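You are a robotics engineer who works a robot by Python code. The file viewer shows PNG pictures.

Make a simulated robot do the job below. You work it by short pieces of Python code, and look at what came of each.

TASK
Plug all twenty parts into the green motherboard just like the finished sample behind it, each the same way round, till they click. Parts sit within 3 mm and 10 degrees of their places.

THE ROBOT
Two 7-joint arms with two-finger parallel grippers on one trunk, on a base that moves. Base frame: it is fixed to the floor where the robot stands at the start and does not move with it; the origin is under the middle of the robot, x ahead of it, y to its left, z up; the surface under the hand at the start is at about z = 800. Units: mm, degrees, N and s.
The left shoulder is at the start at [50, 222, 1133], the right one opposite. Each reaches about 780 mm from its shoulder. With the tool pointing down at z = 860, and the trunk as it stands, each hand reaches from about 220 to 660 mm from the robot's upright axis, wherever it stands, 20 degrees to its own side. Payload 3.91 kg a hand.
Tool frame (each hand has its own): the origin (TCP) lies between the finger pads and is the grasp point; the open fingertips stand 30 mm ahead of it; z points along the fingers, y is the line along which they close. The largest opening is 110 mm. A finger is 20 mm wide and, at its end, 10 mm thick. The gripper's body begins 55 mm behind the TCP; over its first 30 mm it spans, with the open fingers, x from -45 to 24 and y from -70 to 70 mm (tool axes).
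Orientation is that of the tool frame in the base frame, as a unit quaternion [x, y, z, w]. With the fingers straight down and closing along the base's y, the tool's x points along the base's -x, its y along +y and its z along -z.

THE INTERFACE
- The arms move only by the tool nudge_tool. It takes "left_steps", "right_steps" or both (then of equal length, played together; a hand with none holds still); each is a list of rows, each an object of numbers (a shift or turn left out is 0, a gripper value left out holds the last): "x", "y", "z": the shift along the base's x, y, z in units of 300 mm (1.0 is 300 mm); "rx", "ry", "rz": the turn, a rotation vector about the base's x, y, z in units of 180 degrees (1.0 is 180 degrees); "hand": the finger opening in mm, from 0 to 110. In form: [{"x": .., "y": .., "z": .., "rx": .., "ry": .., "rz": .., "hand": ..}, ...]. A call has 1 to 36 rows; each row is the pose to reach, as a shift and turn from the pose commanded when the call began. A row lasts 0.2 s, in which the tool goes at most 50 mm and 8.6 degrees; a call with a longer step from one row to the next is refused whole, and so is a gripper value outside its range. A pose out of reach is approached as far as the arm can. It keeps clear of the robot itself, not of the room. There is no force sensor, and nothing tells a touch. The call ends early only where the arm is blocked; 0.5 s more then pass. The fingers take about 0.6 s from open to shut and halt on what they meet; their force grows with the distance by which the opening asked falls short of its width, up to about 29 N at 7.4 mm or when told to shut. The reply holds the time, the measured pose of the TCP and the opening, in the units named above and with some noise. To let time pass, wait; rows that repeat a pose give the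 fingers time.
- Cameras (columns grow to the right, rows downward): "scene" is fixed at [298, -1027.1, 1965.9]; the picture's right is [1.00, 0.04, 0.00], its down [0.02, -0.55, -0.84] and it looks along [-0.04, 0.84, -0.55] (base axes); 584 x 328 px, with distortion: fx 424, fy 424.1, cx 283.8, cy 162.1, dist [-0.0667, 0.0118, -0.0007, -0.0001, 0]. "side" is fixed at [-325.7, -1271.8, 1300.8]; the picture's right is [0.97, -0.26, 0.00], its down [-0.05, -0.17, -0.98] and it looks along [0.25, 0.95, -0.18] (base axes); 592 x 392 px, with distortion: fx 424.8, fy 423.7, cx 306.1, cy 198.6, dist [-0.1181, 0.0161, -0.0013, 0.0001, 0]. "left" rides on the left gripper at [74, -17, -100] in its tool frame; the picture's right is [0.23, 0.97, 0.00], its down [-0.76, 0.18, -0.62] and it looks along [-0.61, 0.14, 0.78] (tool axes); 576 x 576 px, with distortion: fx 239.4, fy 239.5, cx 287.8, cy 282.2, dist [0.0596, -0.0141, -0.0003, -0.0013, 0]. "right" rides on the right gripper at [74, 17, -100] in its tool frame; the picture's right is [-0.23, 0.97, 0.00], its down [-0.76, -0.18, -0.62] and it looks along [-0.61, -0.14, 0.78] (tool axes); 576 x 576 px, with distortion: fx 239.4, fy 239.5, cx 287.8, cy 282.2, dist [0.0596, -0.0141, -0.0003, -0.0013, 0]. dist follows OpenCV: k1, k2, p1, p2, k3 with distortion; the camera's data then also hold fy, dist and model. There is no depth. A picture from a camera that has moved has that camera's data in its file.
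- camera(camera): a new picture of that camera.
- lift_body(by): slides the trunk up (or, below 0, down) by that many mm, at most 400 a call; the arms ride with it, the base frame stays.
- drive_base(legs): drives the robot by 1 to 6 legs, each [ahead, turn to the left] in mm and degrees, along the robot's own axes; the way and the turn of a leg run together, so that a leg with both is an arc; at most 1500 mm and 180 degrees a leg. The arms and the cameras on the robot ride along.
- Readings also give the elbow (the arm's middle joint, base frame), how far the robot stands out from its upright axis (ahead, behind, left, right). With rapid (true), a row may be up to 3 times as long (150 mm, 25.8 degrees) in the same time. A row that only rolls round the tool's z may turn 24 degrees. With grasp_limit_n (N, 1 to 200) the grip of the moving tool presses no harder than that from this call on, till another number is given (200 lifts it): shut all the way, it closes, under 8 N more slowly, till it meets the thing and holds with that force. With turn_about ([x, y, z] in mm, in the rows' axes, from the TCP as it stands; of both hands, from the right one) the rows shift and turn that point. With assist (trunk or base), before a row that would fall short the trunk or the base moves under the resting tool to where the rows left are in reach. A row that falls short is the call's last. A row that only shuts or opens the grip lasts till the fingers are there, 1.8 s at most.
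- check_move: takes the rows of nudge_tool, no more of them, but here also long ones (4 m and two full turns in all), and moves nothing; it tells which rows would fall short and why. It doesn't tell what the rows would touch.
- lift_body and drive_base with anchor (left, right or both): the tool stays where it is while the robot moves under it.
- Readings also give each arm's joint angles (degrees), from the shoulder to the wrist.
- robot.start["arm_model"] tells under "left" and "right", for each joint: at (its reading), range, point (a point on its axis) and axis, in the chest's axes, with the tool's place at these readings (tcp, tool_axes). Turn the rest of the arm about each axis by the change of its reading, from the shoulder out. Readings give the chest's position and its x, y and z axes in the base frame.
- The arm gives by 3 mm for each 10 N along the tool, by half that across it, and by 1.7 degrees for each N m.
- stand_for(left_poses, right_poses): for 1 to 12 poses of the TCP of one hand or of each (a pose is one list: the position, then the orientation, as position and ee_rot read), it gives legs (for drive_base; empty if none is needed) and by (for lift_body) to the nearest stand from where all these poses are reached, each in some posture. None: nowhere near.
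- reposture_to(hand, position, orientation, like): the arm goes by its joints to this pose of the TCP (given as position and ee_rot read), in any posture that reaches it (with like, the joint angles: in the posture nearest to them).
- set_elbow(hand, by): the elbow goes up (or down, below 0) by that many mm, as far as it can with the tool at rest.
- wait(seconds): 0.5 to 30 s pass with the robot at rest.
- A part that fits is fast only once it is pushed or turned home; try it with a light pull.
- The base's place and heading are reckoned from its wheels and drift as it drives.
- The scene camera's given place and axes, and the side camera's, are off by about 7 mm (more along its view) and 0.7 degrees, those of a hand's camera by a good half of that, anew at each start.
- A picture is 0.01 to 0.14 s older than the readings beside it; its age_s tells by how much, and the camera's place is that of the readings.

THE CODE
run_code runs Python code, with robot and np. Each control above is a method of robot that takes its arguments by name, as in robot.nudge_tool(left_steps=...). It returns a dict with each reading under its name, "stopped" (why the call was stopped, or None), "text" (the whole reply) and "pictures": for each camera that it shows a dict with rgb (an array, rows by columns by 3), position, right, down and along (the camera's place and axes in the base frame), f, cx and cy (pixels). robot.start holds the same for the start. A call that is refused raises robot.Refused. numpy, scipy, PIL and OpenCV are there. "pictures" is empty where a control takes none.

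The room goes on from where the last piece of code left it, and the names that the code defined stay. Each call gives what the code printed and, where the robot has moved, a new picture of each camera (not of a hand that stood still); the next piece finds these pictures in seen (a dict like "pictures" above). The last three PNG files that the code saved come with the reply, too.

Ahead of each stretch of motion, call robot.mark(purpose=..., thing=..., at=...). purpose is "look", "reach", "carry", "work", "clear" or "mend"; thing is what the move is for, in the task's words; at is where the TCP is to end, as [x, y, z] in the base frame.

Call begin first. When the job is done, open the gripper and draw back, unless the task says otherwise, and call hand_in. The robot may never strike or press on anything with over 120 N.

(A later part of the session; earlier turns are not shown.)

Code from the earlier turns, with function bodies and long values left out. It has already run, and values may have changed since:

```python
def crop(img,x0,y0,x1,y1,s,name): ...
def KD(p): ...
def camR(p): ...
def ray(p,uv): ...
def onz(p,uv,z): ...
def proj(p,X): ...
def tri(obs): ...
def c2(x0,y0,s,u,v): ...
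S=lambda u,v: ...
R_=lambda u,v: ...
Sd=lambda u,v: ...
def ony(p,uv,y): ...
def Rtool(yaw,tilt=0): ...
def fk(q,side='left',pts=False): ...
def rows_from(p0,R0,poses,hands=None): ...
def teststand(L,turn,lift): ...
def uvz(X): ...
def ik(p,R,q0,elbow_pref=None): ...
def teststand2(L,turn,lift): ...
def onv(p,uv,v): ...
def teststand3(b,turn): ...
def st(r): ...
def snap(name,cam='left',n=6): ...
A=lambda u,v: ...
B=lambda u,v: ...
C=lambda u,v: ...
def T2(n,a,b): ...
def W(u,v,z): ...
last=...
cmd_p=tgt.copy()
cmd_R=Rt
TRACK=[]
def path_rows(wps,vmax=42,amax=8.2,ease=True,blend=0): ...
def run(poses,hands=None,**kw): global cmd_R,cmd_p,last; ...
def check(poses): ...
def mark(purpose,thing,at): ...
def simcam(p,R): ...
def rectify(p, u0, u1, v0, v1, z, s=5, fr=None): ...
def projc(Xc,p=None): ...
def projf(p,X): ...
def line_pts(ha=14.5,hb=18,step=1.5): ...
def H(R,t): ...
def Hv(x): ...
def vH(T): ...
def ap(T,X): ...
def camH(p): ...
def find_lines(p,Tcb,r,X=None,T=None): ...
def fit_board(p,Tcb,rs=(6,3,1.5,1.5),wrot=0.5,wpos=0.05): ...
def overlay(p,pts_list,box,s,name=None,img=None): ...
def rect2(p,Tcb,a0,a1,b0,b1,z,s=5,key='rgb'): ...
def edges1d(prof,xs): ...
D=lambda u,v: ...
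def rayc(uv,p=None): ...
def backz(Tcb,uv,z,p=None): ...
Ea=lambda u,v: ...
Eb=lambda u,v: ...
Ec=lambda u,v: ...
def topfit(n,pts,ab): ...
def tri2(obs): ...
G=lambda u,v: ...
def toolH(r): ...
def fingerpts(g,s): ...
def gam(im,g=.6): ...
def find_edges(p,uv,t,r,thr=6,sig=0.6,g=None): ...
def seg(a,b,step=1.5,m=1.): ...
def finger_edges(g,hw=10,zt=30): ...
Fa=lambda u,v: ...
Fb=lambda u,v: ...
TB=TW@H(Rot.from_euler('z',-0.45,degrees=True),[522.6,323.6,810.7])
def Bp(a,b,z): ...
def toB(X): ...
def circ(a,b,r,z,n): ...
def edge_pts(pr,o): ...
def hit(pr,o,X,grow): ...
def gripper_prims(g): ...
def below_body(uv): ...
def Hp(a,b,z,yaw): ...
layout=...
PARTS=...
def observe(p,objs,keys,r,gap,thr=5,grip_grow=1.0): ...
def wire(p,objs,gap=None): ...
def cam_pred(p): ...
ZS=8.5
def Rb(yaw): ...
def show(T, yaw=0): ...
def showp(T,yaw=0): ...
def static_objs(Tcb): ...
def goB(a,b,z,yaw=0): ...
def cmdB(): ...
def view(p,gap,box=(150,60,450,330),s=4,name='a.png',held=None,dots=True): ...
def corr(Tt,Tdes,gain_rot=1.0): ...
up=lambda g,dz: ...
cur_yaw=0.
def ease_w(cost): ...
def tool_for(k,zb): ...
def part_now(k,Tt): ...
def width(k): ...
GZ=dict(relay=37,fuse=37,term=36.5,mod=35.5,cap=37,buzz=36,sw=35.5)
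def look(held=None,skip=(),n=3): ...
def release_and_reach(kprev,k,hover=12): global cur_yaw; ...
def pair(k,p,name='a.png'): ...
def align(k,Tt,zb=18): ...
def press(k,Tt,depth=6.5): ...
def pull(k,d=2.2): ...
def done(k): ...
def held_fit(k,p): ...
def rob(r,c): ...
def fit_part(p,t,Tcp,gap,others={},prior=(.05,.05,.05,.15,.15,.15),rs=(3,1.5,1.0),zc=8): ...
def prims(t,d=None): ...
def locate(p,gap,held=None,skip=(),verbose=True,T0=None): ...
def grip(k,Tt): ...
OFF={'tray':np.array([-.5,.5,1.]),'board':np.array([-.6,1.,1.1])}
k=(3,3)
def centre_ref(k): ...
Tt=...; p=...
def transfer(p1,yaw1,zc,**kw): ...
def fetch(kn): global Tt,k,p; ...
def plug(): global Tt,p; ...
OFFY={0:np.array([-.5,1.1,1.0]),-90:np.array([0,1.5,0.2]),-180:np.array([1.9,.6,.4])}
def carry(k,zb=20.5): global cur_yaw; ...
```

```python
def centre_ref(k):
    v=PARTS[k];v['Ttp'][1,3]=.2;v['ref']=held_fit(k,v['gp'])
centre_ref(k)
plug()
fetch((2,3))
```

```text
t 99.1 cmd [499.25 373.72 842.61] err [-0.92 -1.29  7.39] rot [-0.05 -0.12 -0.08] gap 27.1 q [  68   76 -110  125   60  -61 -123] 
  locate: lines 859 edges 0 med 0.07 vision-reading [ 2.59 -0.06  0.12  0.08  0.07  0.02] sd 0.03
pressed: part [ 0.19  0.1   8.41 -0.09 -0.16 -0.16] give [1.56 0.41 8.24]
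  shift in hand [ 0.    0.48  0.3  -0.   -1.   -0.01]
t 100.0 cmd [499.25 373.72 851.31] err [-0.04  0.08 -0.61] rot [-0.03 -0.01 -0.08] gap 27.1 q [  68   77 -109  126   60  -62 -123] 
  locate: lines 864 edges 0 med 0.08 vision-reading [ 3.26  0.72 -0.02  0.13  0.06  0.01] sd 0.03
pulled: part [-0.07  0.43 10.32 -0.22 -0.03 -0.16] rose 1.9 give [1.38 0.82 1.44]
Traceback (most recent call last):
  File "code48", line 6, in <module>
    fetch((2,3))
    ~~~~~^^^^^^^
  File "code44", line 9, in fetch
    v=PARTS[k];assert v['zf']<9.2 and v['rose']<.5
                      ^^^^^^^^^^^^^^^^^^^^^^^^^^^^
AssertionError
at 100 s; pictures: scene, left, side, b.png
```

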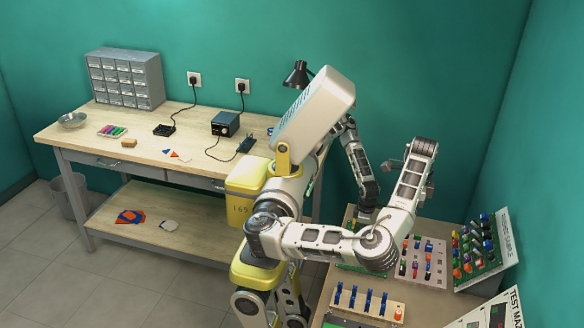

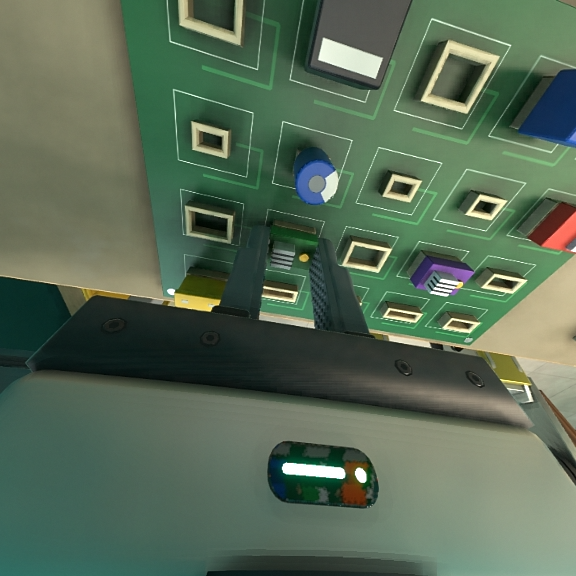

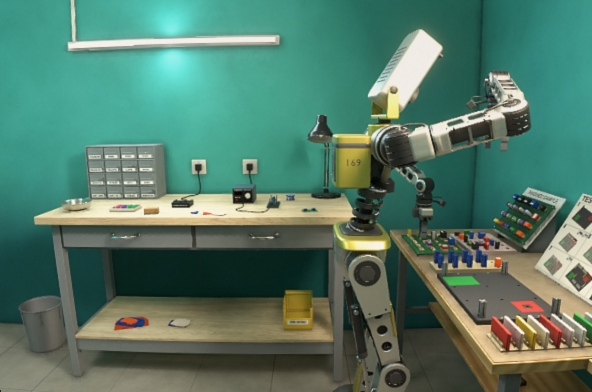

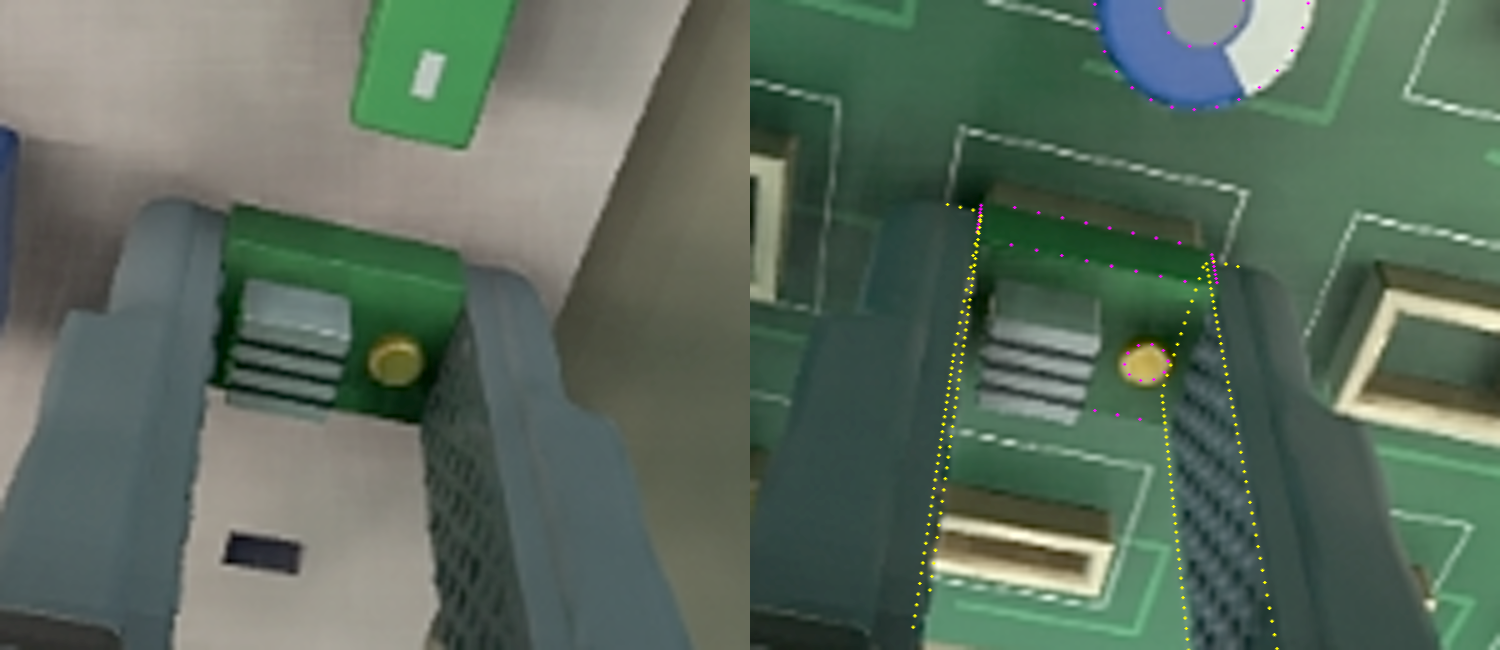

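```python
def repress(depth=8.):
    global p,Tt
    v=PARTS[k];g=v['g'];mark('mend',v['name'],g[0])
    run([up(g,7),up(g,12)])
    p,Tt=look(held=k);print('clear: part',part_now(k,Tt))
    p,Tt=press(k,Tt,depth);pair(k,p,'b.png')
    if v['zp']<9.2: p,Tt=pull(k)
repress()
```

```text
t 100.9 cmd [499.25 373.72 861.11] err [ 0.98  0.13 -0.01] rot [ 0.08 -0.03 -0.08] gap 27.1 q [  69   78 -109  127   61  -63 -124] 
  locate: lines 855 edges 0 med 0.07 vision-reading [ 3.23  0.99  0.2   0.05 -0.01  0.11] sd 0.03
clear: part [ 0.74  1.63 19.85 -0.03  0.06 -0.09]
t 102.3 cmd [498.46 372.08 841.76] err [ 0.62 -0.18  8.04] rot [ 0.15 -0.2  -0.06] gap 27.1 q [  68   76 -109  126   59  -62 -123] 
  locate: lines 861 edges 0 med 0.07 vision-reading [ 2.13  0.25  0.21  0.13 -0.12  0.06] sd 0.03
pressed: part [ 0.19  0.07  8.41  0.07 -0.16 -0.12] give [2.34 1.94 9.09]
  shift in hand [ 0.    0.48  0.29 -0.01 -0.99 -0.01]
t 102.9 cmd [498.46 372.08 851.96] err [ 0.72 -0.15 -2.16] rot [ 0.05 -0.08 -0.06] gap 27.1 q [  68   76 -109  126   59  -62 -123] 
  locate: lines 862 edges 0 med 0.07 vision-reading [ 2.15  0.22  0.31  0.14 -0.1   0.05] sd 0.03
pulled: part [ 0.19  0.09  8.43 -0.02 -0.08 -0.13] rose 0.01 give [ 2.38  2.01 -1.1 ]
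at 103 s; pictures: scene, side, b.png
```

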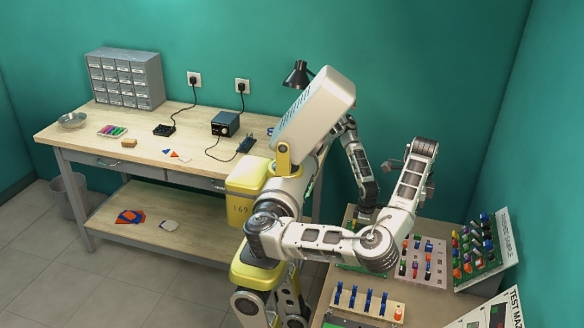

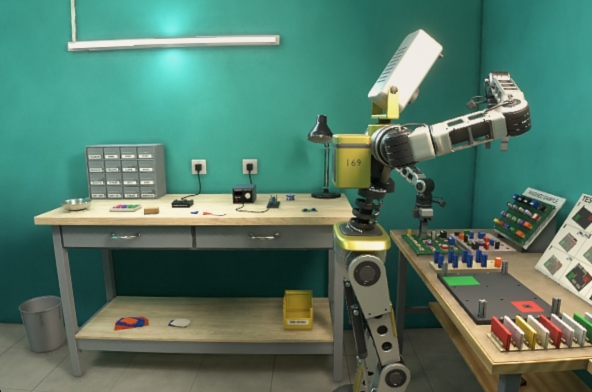

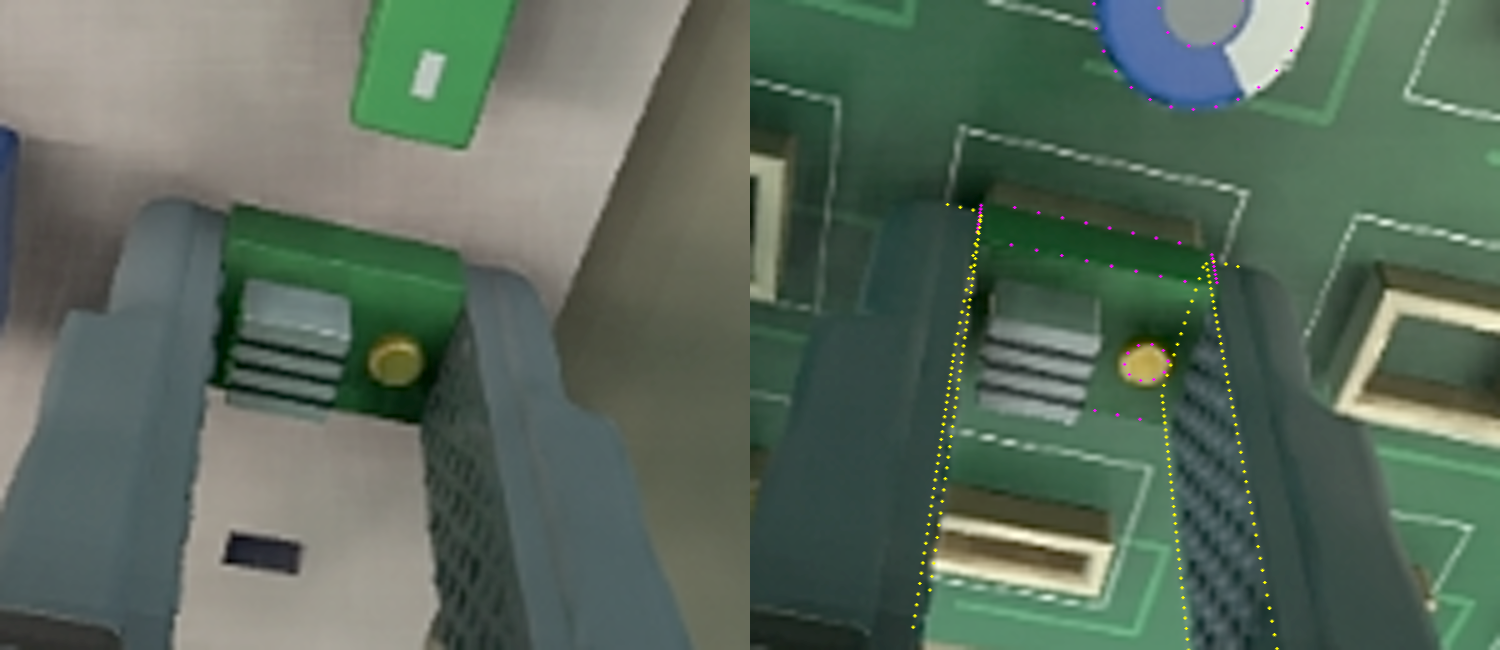

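```python
def plug():
    global p,Tt
    pn=part_now(k,Tt)
    if np.abs(pn[:2]).max()>1.3: p,Tt=align(k,Tt)
    p,Tt=press(k,Tt,7.);pair(k,p,'b.png')
    if PARTS[k]['zp']<9.2: p,Tt=pull(k,2.4)
def ok(): v=PARTS[k];return v.get('zf',99)<9.2 and v.get('rose',9)<.5
fetch((2,3))
```

```text
==== (2, 3) blue relay -> (3, 4)
t 103.7 cmd [498.46 372.08 851.96] err [ 0.45 -0.33 -0.66] rot [ 0.05 -0.08 -0.06] gap 37.8 q [  68   76 -109  126   60  -62 -123] 
t 109.8 cmd [755.06 371.01 858.7 ] err [ 1.33 -1.56  1.4 ] rot [0.27 0.31 0.  ] gap 33.8 q [ 72  40 -93  64  83 -71  24] 
  locate: lines 0 edges 825 med 0.13 vision-reading [-1.32  0.88  0.58 -0.29  0.09  0.08] sd 0.05
tool [231.15  48.65  49.8   -0.1    0.34  -0.42] want [231.58  49.74] offset [-0.93 -0.59  1.8 ]
t 111.1 cmd [755.5 372.1 845.9] err [ 0.51  0.04 -0.2 ] rot [0.19 0.1  0.04] gap 21.1 q [ 70  39 -93  63  83 -69  24] 
  locate: lines 0 edges 680 med 0.13 vision-reading [-0.87  0.86  1.49 -0.17  0.09 -0.  ] sd 0.04
tool [232.27  50.35  36.3    0.    -0.11   0.06] want [231.58  49.74] gap 21.1 width 21.4 part in tool [ 0.75 -0.61 32.56]
  held fit [ 0.06  0.   -0.76  1.03  0.04  0.05] 49
t 115.0 cmd [589.17 420.89 863.56] err [ 0.3  -0.3  -0.96] rot [-0.23  0.11  0.41] gap 20.7 q [ 68  72 -98 107  74 -64 -52] 
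  locate: lines 373 edges 300 med 0.11 vision-reading [-0.13  0.63  0.3   0.07  0.12 -0.01] sd 0.04
tool [ 66.11 100.    52.69  -0.09   0.16   0.3 ] offset [ 0.31  2.19 -0.17] part [ 0.21  0.7  20.13  0.02  0.16  0.3 ]
  shift in hand [-0.12  0.   -0.1   0.48 -0.03 -0.03]
at 115 s; pictures: scene, left, side, a.png
```

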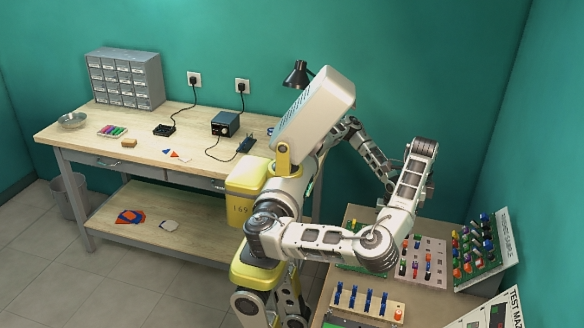

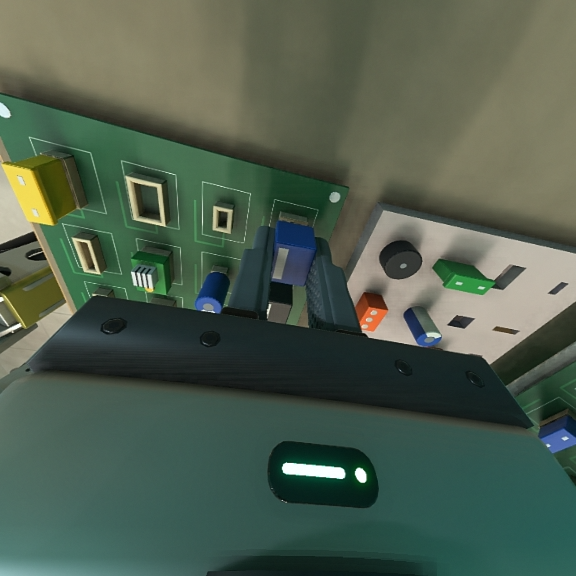

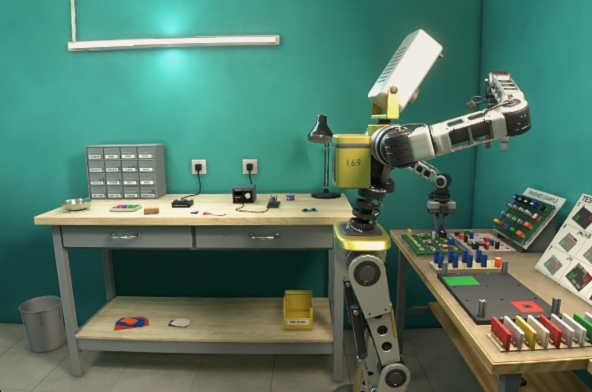

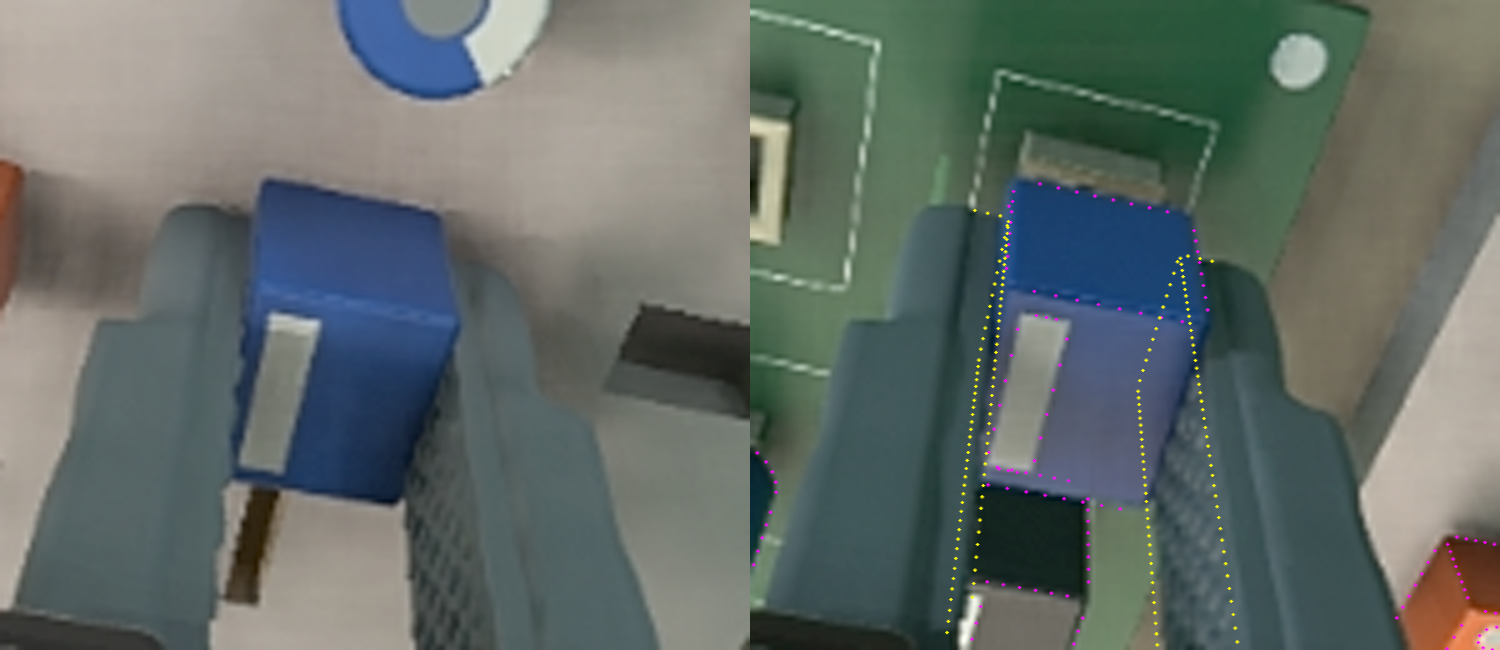

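```python
plug()
if ok(): fetch((2,2))
```

```text
t 116.5 cmd [588.85 420.2  844.92] err [ 0.41 -1.21  6.48] rot [ 0.09 -0.26  0.13] gap 20.7 q [ 67  71 -99 106  73 -63 -51] 
  locate: lines 329 edges 284 med 0.13 vision-reading [ 0.12  1.34 -1.    0.03  0.15  0.01] sd 0.03
pressed: part [ 0.04 -0.62  8.68  0.22 -0.3  -0.17] give [0.18 1.45 7.01]
  shift in hand [-0.11 -0.01 -0.16  0.38 -0.02 -0.02]
t 117.2 cmd [588.85 420.2  854.32] err [ 0.46 -0.99 -2.92] rot [-0.21 -0.06 -0.03] gap 20.7 q [ 67  71 -98 106  73 -63 -52] 
  locate: lines 323 edges 282 med 0.13 vision-reading [-0.79  2.24 -0.35  0.08  0.13 -0.05] sd 0.03
pulled: part [ 0.01 -0.58  8.73 -0.08 -0.14 -0.3 ] rose 0.05 give [ 0.23  1.66 -2.34]
==== (2, 2) orange terminal block -> (0, 0)
t 117.9 cmd [588.85 420.2  854.32] err [ 0.11 -0.05 -0.12] rot [ 0.27 -0.13  0.13] gap 30.8 q [ 67  71 -98 106  73 -64 -52] 
t 121.9 cmd [754.7  321.14 858.2 ] err [-1.13  0.49  0.2 ] rot [ 0.1  -0.13  0.02] gap 36.9 q [ 72  36 -93  67  81 -72  32] 
  locate: lines 0 edges 927 med 0.13 vision-reading [-1.88  0.54  0.8  -0.18  0.05  0.07] sd 0.03
tool [230.86   1.46  49.01   0.04  -0.06   0.1 ] want [231.61  -0.14] offset [-1.26  2.1   1.51]
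t 123.3 cmd [755.44 319.53 845.69] err [0.64 1.19 1.01] rot [ 0.12 -0.2   0.12] gap 25.0 q [ 70  35 -93  65  81 -70  31] 
  locate: lines 0 edges 781 med 0.14 vision-reading [-1.16  0.44  0.32 -0.13  0.03  0.12] sd 0.03
tool [232.33   0.13  36.57   0.03  -0.05   0.08] want [231.61  -0.14] gap 25.0 width 25.4 part in tool [ 0.75 -0.28 32.83]
  held fit [ 0.    0.08  0.36 -0.01  0.18  0.01] 52
t 126.4 cmd [457.03 222.81 863.03] err [-1.9  -0.47  0.67] rot [ 0.    0.   -0.11] gap 25.0 q [  61   50 -105  136   50  -80   92] 
  locate: lines 533 edges 0 med 0.07 vision-reading [-0.62  0.17 -0.05 -0.15  0.03  0.1 ] sd 0.11
tool [ -66.28 -100.25   54.04    0.05   -0.07    0.06] offset [-1.5   1.05  1.71] part [-0.99 -0.02 21.21  0.05 -0.02  0.06]
  shift in hand [-0.   -0.06  0.08  0.01  0.05 -0.02]
at 126 s; pictures: scene, left, side, b.png, a.png
```

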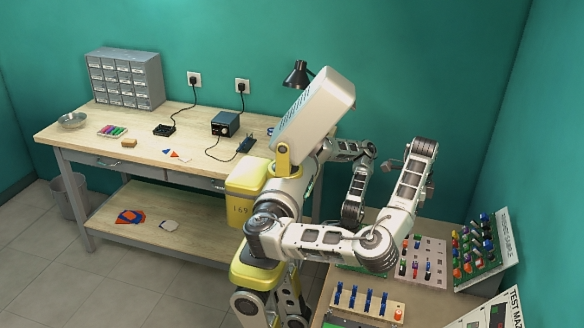

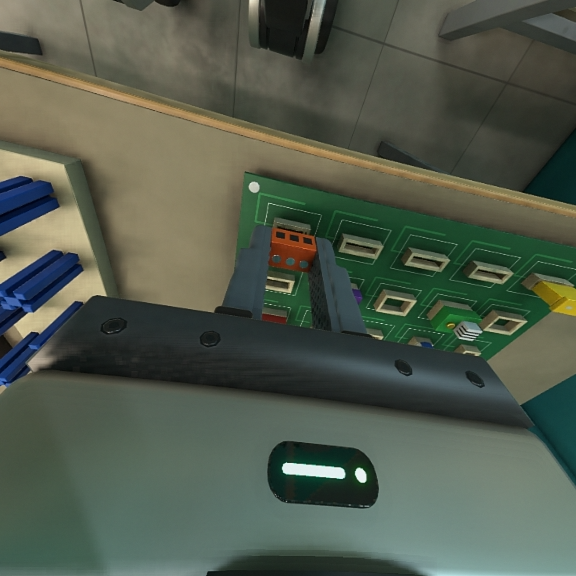

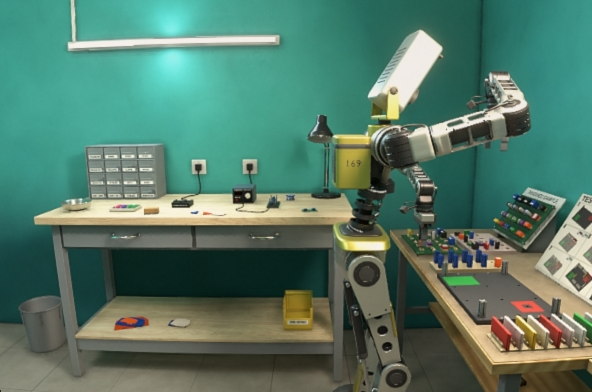

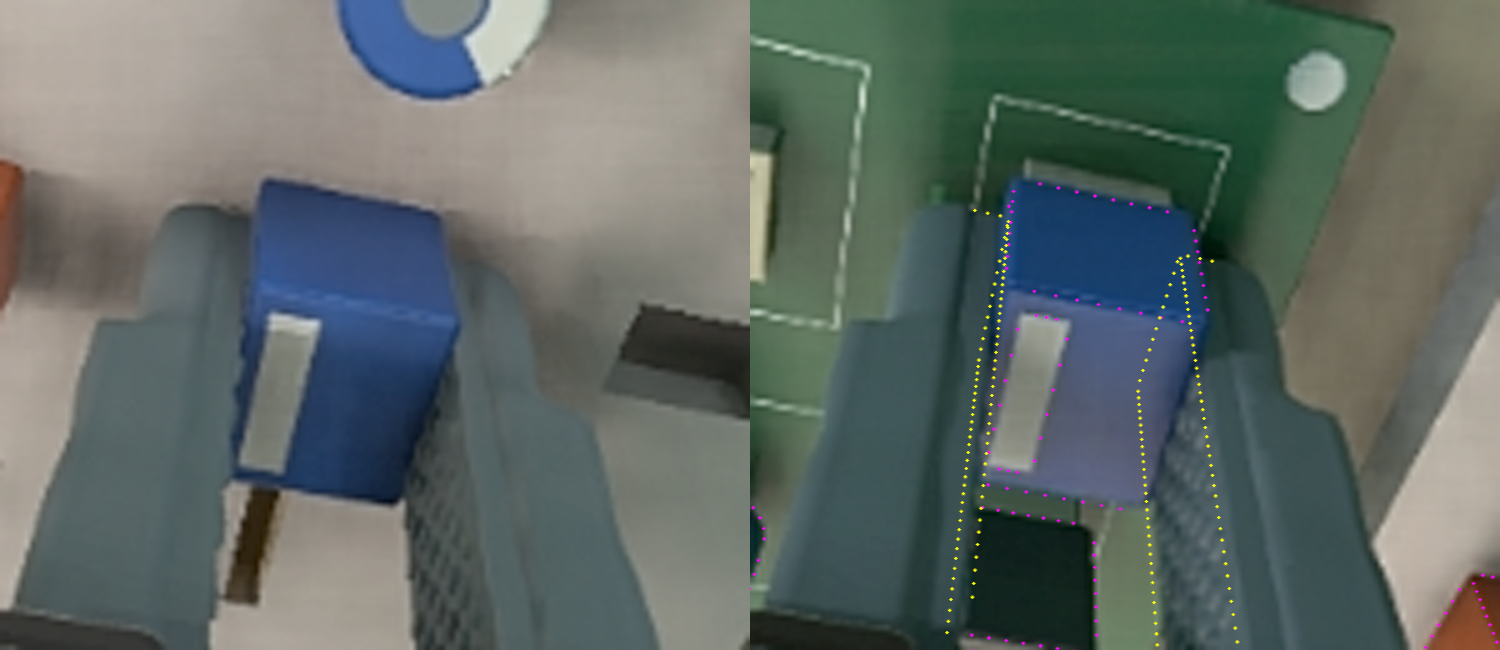

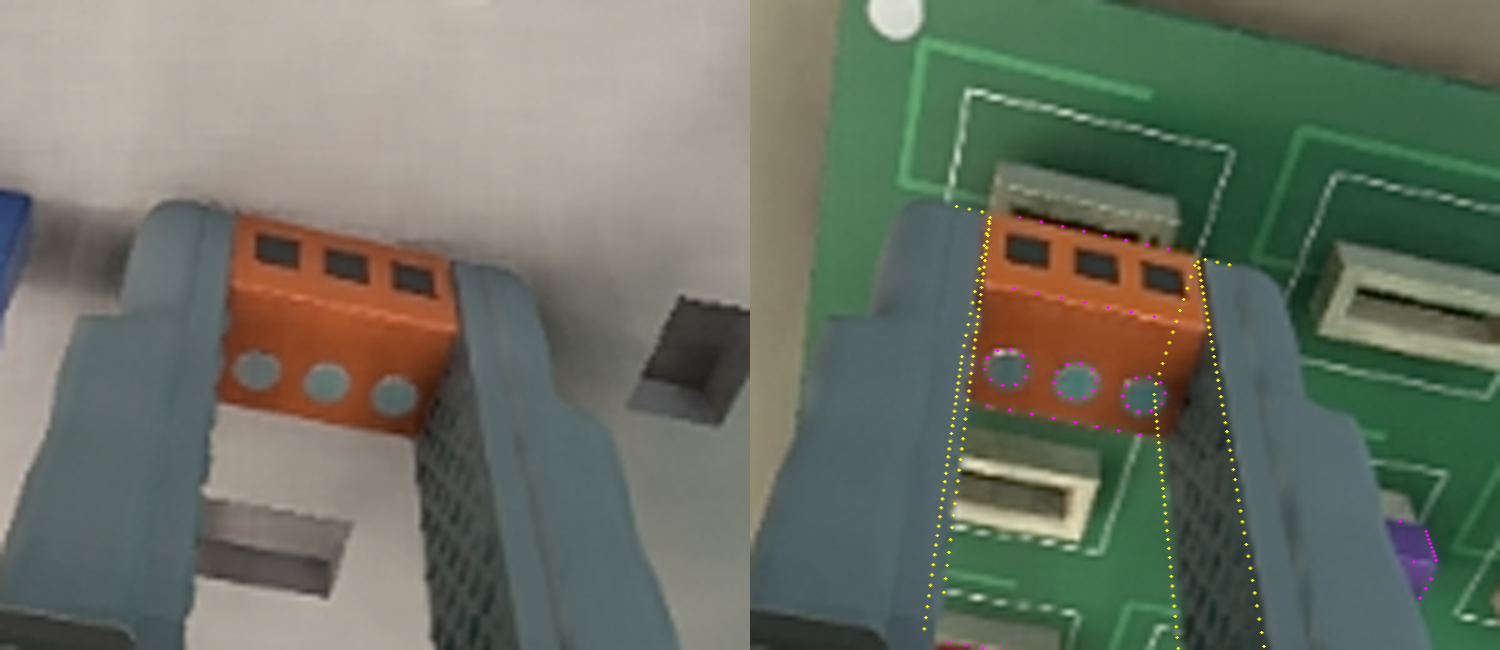

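```python
plug()
if ok(): fetch((2,1))
```

```text
t 127.9 cmd [458.03 222.85 843.32] err [-0.21 -0.13  7.58] rot [ 0.14 -0.16 -0.05] gap 25.0 q [  59   49 -105  134   48  -79   91] 
  locate: lines 473 edges 0 med 0.07 vision-reading [-0.76  1.   -0.24 -0.13  0.06  0.03] sd 0.11
pressed: part [-0.07 -0.08  8.38  0.12 -0.02  0.02] give [-1.58  0.9   8.59]
  shift in hand [-0.   -0.06  0.15  0.01  0.05 -0.02]
t 128.5 cmd [458.03 222.85 852.72] err [-0.11 -0.1  -1.82] rot [ 0.14 -0.16 -0.05] gap 25.0 q [  59   49 -105  134   48  -79   92] 
  locate: lines 478 edges 0 med 0.07 vision-reading [-0.78  1.05 -0.25 -0.13  0.07  0.02] sd 0.11
pulled: part [-0.06 -0.06  8.37  0.08  0.06  0.04] rose -0.01 give [-1.53  0.95 -0.82]
==== (2, 1) blue fuse -> (0, 2)
t 129.1 cmd [458.03 222.85 852.72] err [-0.37 -0.69 -3.32] rot [ 0.14 -0.16 -0.05] gap 35.9 q [  59   49 -105  134   48  -79   91] 
t 132.3 cmd [754.34 271.26 858.7 ] err [-0.21 -0.11 -0.3 ] rot [ 0.    0.   -0.11] gap 39.7 q [ 71  31 -92  68  79 -73  38] 
  locate: lines 0 edges 765 med 0.12 vision-reading [-1.23  0.97 -0.68 -0.09  0.02  0.12] sd 0.05
tool [230.7  -49.11  49.05  -0.06  -0.07   0.04] want [231.64 -50.02] offset [-1.45  1.41  1.05]
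t 133.8 cmd [755.28 270.35 846.65] err [0.97 2.18 1.85] rot [-0.08 -0.06  0.05] gap 28.0 q [ 70  30 -92  65  79 -72  37] 
  locate: lines 0 edges 627 med 0.13 vision-reading [-0.99  1.05  1.05 -0.22  0.06  0.03] sd 0.04
tool [232.3  -50.05  38.4   -0.07  -0.03   0.07] want [231.64 -50.02] gap 28.0 width 28.4 part in tool [ 0.68  0.07 34.66]
  held fit [ 0.   -0.25  0.22  0.01  0.53 -0.01] 38
t 137.0 cmd [457.75 322.81 864.86] err [ 1.29  1.04 -0.76] rot [ 0.    0.   -0.11] gap 28.0 q [  60   73 -104  137   51  -69   72] 
  locate: lines 510 edges 0 med 0.09 vision-reading [-0.74  0.69  0.69 -0.11  0.04  0.18] sd 0.05
tool [-64.92   0.37  54.75   0.    -0.06   0.04] offset [-0.07  1.67  0.58] part [ 0.44  0.57 20.08  0.   -0.03  0.04]
  shift in hand [-0.   -0.02  0.16 -0.   -0.36  0.01]
at 137 s; pictures: scene, left, side, b.png, a.png
```

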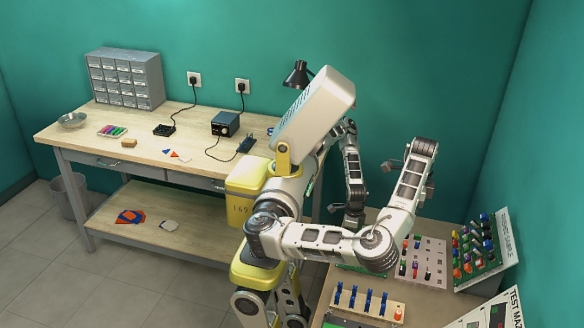

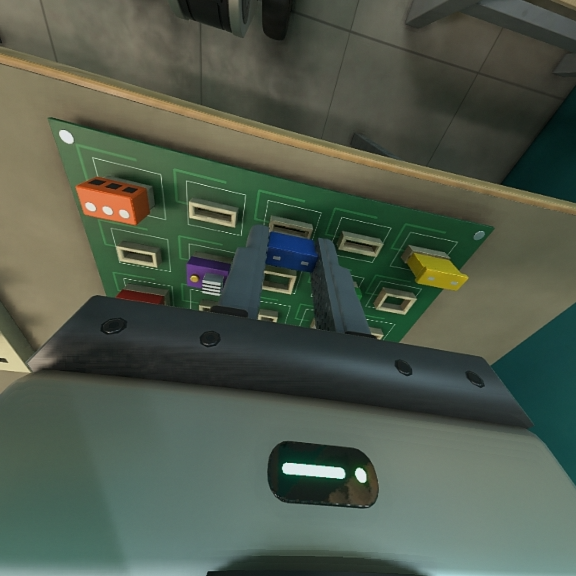

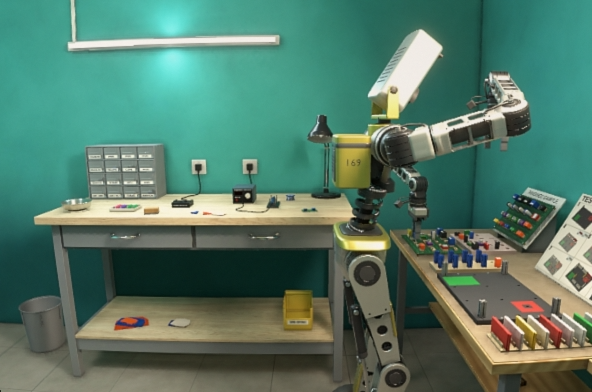

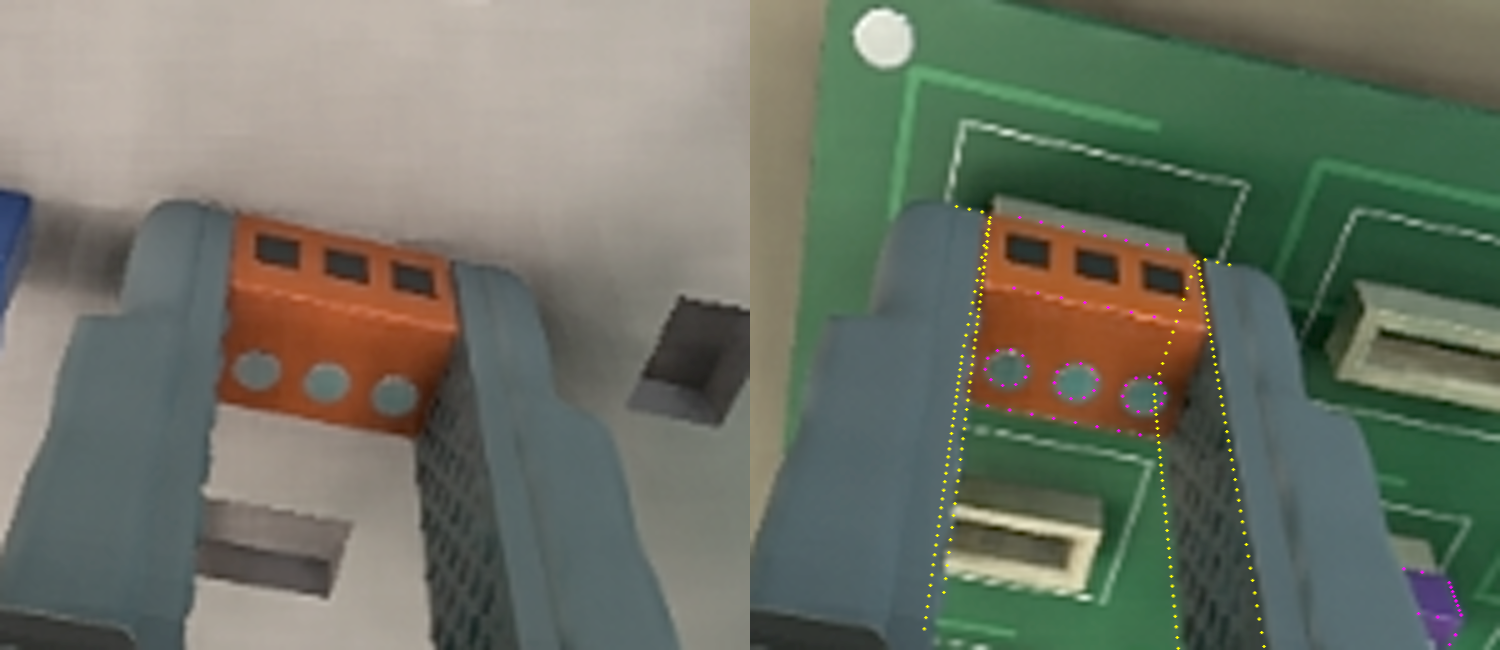

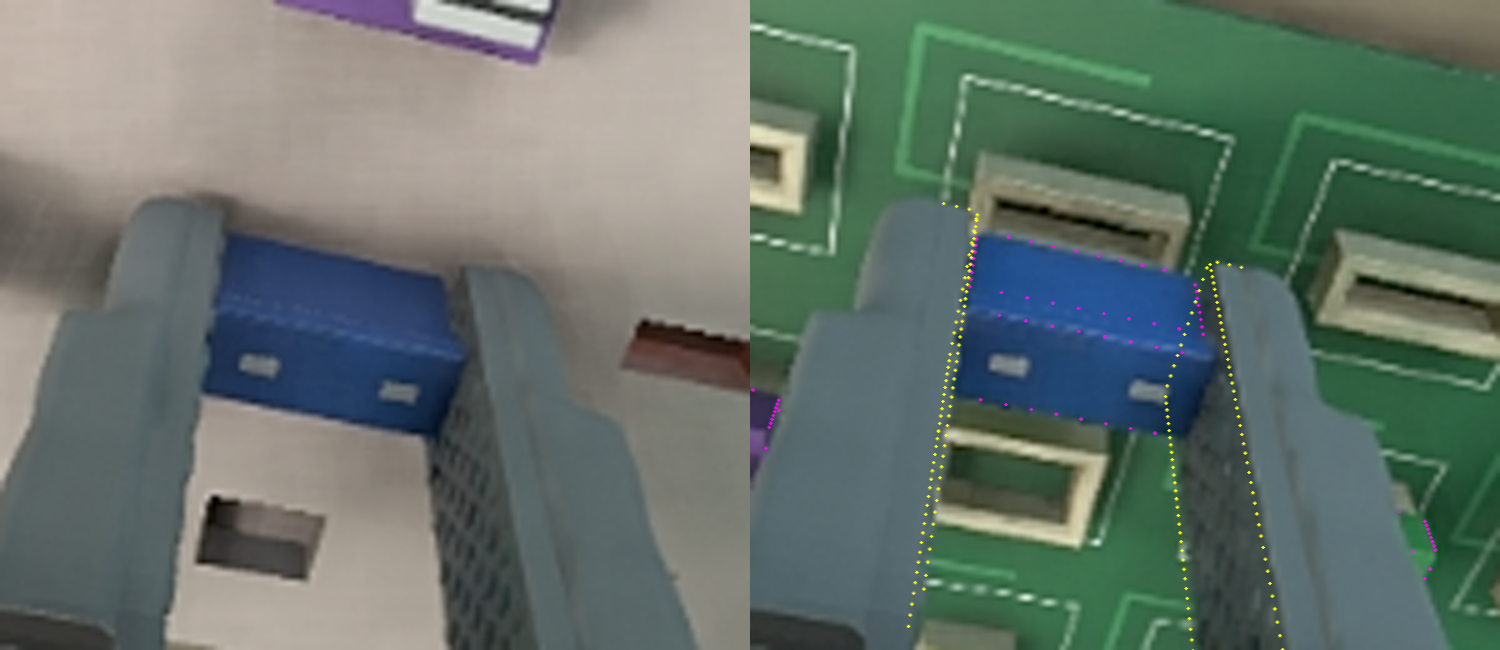

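```python
def zsrc(t):
    r=t['r'];f=fk(r['left_joint angles'])[0];cz=t['cam'].get('position',[np.nan]*3)[2]-100
    return np.array([r['left_position'][2],cz,f[2]+r['chest position'][2],f[2],r['chest position'][2]])
for i in range(1,len(TRACK)):
    a,b=TRACK[i-1],TRACK[i]
    if np.allclose(a['cmd_p'],b['cmd_p']) and b['r']['left_finger_gap']>a['r']['left_finger_gap']+3:
        print(b['r']['clock'],zsrc(b)-zsrc(a),np.array(b['r']['left_joint angles'])-a['r']['left_joint angles'])
```

```text
21.0 [3.1   nan 2.71 2.21 0.5 ] [ 0.2  0.3  0.3 -0.1  0.4  0.  -0.5]
31.1 [3.4   nan 2.86 2.36 0.5 ] [ 0.2  0.2  0.2  0.3  0.3  0.1 -0.1]
42.3 [2.4   nan 2.28 1.88 0.4 ] [ 0.2 -0.1  0.2  0.1 -0.2 -0.1  0.1]
53.2 [2.3   nan 2.55 2.05 0.5 ] [ 0.1  0.3  0.3  0.2  0.4 -0.3 -0.3]
67.8 [2.6   nan 3.28 2.88 0.4 ] [ 0.3  0.2  0.2  0.2  0.4 -0.3 -0.1]
84.0 [1.7   nan 0.87 0.37 0.5 ] [ 0.  -0.2  0.1  0.   0.1 -0.1  0.1]
103.7 [1.5   nan 1.72 1.22 0.5 ] [ 0.1  0.1  0.1  0.2  0.2 -0.2  0. ]
117.9 [2.8 nan 2.7 2.2 0.5] [ 0.3  0.   0.1  0.1 -0.1 -0.7  0.2]
129.1 [-1.5    nan -0.14 -0.54  0.4 ] [ 0.  -0.2  0.1 -0.3  0.1  0.  -0.1]
at 137 s; pictures: none, as the robot has not moved
```

```python
RETEST=[(2,2)]
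def release(kp,wn=None):
    v=PARTS[kp];wo=width(kp)+10
    if wn is not None and abs(wn-wo)<3.2: wo=max(wo,wn)
    z0=Tt[2,3]
    mark('clear',v['name'],cmd_p+[0,0,35])
    run([(cmd_p,cmd_R)],hands=[wo]);assert last['left_finger_gap']>wo-2
    done(kp);p_,T_=look();v['spring']=T_[2,3]-z0;v['rp']=p_;print('  sprang up',round(v['spring'],2))
    return wo
def reach(k,wo,hover=12):
    global cur_yaw
    x=PARTS[k]['x'];wn=width(k)+12
    tgt=np.array([x[0],x[1],GZ[PARTS[k]['t']]+hover])-OFF['tray']
    ps=transfer(tgt,0,77,lift=(.3,.75,.97))
    hands=[wo]*len(ps) if abs(wn-wo)<3.2 else [wo]*3+[wn]*(len(ps)-3)
    c=check(ps)
    if 'every row' not in c: print(c);raise RuntimeError
    mark('reach',PARTS[k]['name'],Bp(x[0],x[1],GZ[PARTS[k]['t']]))
    run(ps,hands=hands);cur_yaw=0.
    p,Tt=look();print('tool',show(Tt),'want',x[:2],'offset',Tt[:3,3]-cmdB()[:3,3])
    return p,Tt
OFF['tray']=np.array([-.8,1.0,1.1])
def fetch(kn,released=False):
    global k,p,Tt,wo_
    if not released:
        assert ok()
        wo_=release(k,width(kn)+12)
        if PARTS[k]['spring']<.8: print('PULL WAS SLACK');return
    k=kn;print('====',k,PARTS[k]['name'],'->',PARTS[k]['dest'])
    p,Tt=reach(k,wo_)
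    assert np.abs(Tt[:2,3]-PARTS[k]['x'][:2]).max()<3.5
    p,Tt=grip(k,Tt);centre_ref(k)
    p,Tt=carry(k);pair(k,p)
def plug():
    global p,Tt
    pn=part_now(k,Tt)
    if np.abs(pn[:2]).max()>1.3: p,Tt=align(k,Tt)
    p,Tt=press(k,Tt,7.);pair(k,p,'b.png')
    if PARTS[k]['zp']<9.2: p,Tt=pull(k,2.6)
plug()
if ok(): fetch((2,0))
```

```text
t 138.4 cmd [457.32 322.25 846.28] err [0.54 0.58 7.02] rot [ 0.21 -0.17  0.06] gap 28.0 q [  59   72 -105  135   49  -68   72] 
  locate: lines 478 edges 0 med 0.09 vision-reading [-0.94  0.15  0.09 -0.03  0.03  0.05] sd 0.04
pressed: part [-0.23 -0.37  8.55  0.13 -0.08  0.07] give [-0.35  1.22  7.63]
  shift in hand [-0.01 -0.12 -0.5  -0.01  1.35  0.01]
t 139.0 cmd [457.32 322.25 855.88] err [ 0.63  0.6  -2.48] rot [0.24 0.05 0.17] gap 28.0 q [  59   72 -105  135   49  -68   72] 
  locate: lines 483 edges 0 med 0.08 vision-reading [ 0.04  0.72 -0.33 -0.18  0.08  0.1 ] sd 0.04
pulled: part [-0.23 -0.37  8.65  0.12  0.07  0.12] rose 0.1 give [-0.26  1.22 -1.87]
t 139.6 cmd [457.32 322.25 855.88] err [ 1.3  -0.36 -1.28] rot [-0.36 -0.1  -0.07] gap 38.1 q [  59   72 -104  136   49  -68   72] 
  locate: lines 505 edges 0 med 0.08 vision-reading [-1.37  0.7   0.7  -0.11 -0.03  0.07] sd 0.04
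  sprang up 2.32
==== (2, 0) black capacitor -> (2, 2)
t 142.8 cmd [754.28 220.88 858.6 ] err [0.85 1.68 0.1 ] rot [ 0.11 -0.01  0.13] gap 29.8 q [ 72  24 -94  65  79 -74  43] 
  locate: lines 0 edges 484 med 0.14 vision-reading [-0.64 -0.37  0.15 -0.05  0.06  0.05] sd 0.08
tool [232.96 -98.05  48.56   0.12  -0.07   0.16] want [231.68 -99.9 ] offset [0.49 2.85 0.66]
t 144.2 cmd [752.97 219.05 847.04] err [1.5  0.45 0.26] rot [-0.05 -0.31  0.18] gap 16.6 q [ 71  24 -94  64  79 -72  42] 
  locate: lines 0 edges 402 med 0.14 vision-reading [-0.3   1.09 -0.92 -0.03  0.05  0.05] sd 0.09
tool [ 231.58 -100.79   37.25   -0.26   -0.21    0.18] want [231.68 -99.9 ] gap 16.6 width 17.6 part in tool [ 0.02  1.05 33.5 ]
  held fit [-0.    0.2  -0.51 -0.02  0.19  0.  ] 36
t 150.5 cmd [542.79 322.24 864.6 ] err [ 0.83  0.86 -1.7 ] rot [-0.23  0.03  0.12] gap 16.5 q [  77   64 -112  122   65  -65 -115] 
  locate: lines 781 edges 23 med 0.09 vision-reading [2.97 0.13 1.69 0.08 0.   0.06] sd 0.03
tool [22.18  0.31 54.13 -0.06 -0.08  0.39] offset [1.98 1.51 0.22] part [ 0.25  0.08 20.62 -0.06 -0.29  0.39]
  shift in hand [-0.   -0.31  0.08  0.03 -0.61  0.  ]
at 150 s; pictures: scene, left, side, b.png, a.png
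```

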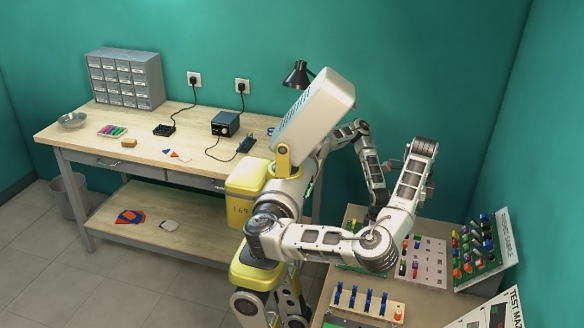

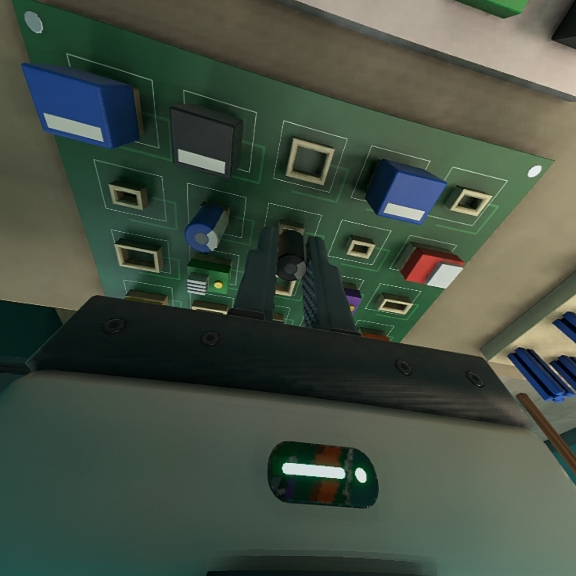

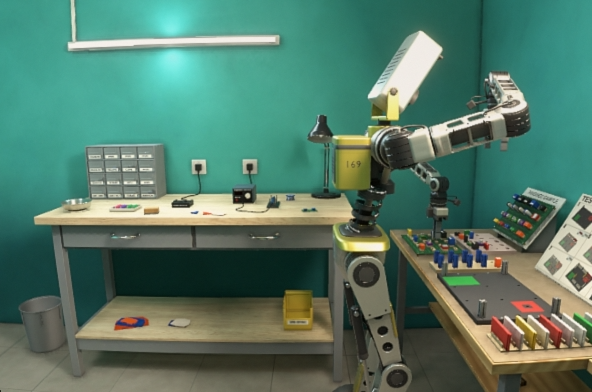

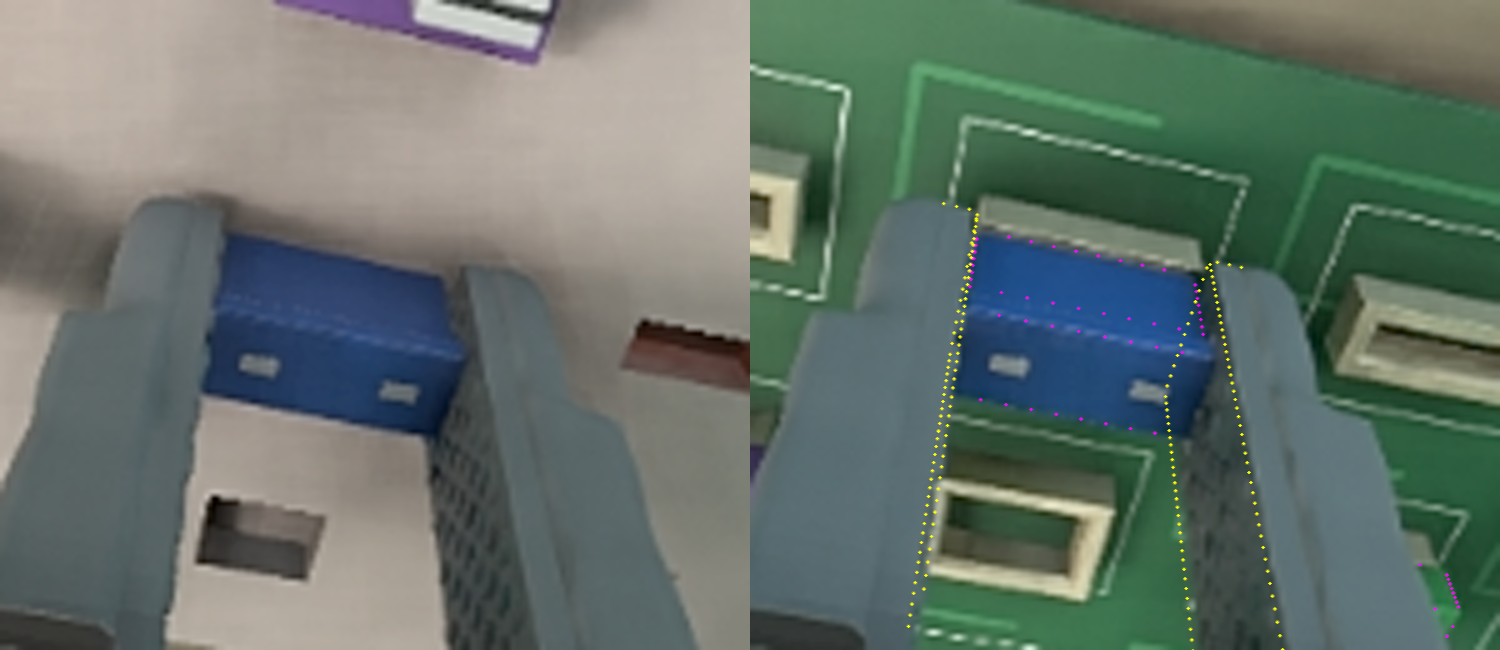

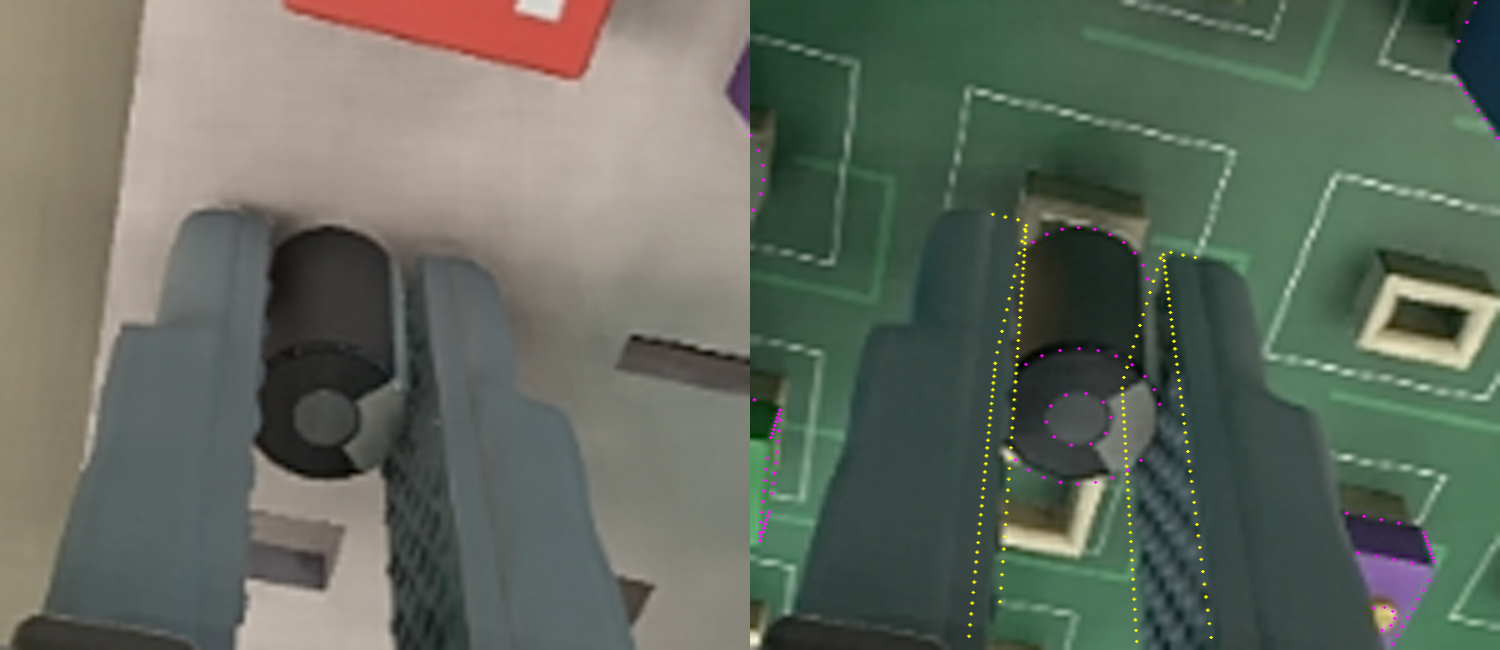

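```python
plug()
if ok(): fetch((1,0))
```

```text
t 152.0 cmd [542.71 322.13 845.48] err [ 0.87 -0.07  7.42] rot [ 0.45 -0.23  0.04] gap 16.5 q [  76   62 -113  121   64  -65 -115] 
  locate: lines 745 edges 4 med 0.08 vision-reading [ 2.07  0.25 -0.    0.14 -0.03  0.01] sd 0.02
pressed: part [ 0.03 -0.01  9.01  0.58  0.03 -0.1 ] give [2.03 1.17 7.74]
  shift in hand [-0.   -0.26  0.23  0.02 -0.13 -0.  ]
t 152.7 cmd [542.71 322.13 855.08] err [ 0.72  0.1  -1.98] rot [-0.01 -0.17 -0.07] gap 16.5 q [  76   63 -113  121   64  -64 -115] 
  locate: lines 743 edges 6 med 0.09 vision-reading [2.32 1.04 0.57 0.17 0.07 0.08] sd 0.02
pulled: part [-0.03  0.06  9.21  0.21 -0.09 -0.1 ] rose 0.2 give [ 1.9   1.45 -1.66]
at 153 s; pictures: scene, left, side, b.png
```

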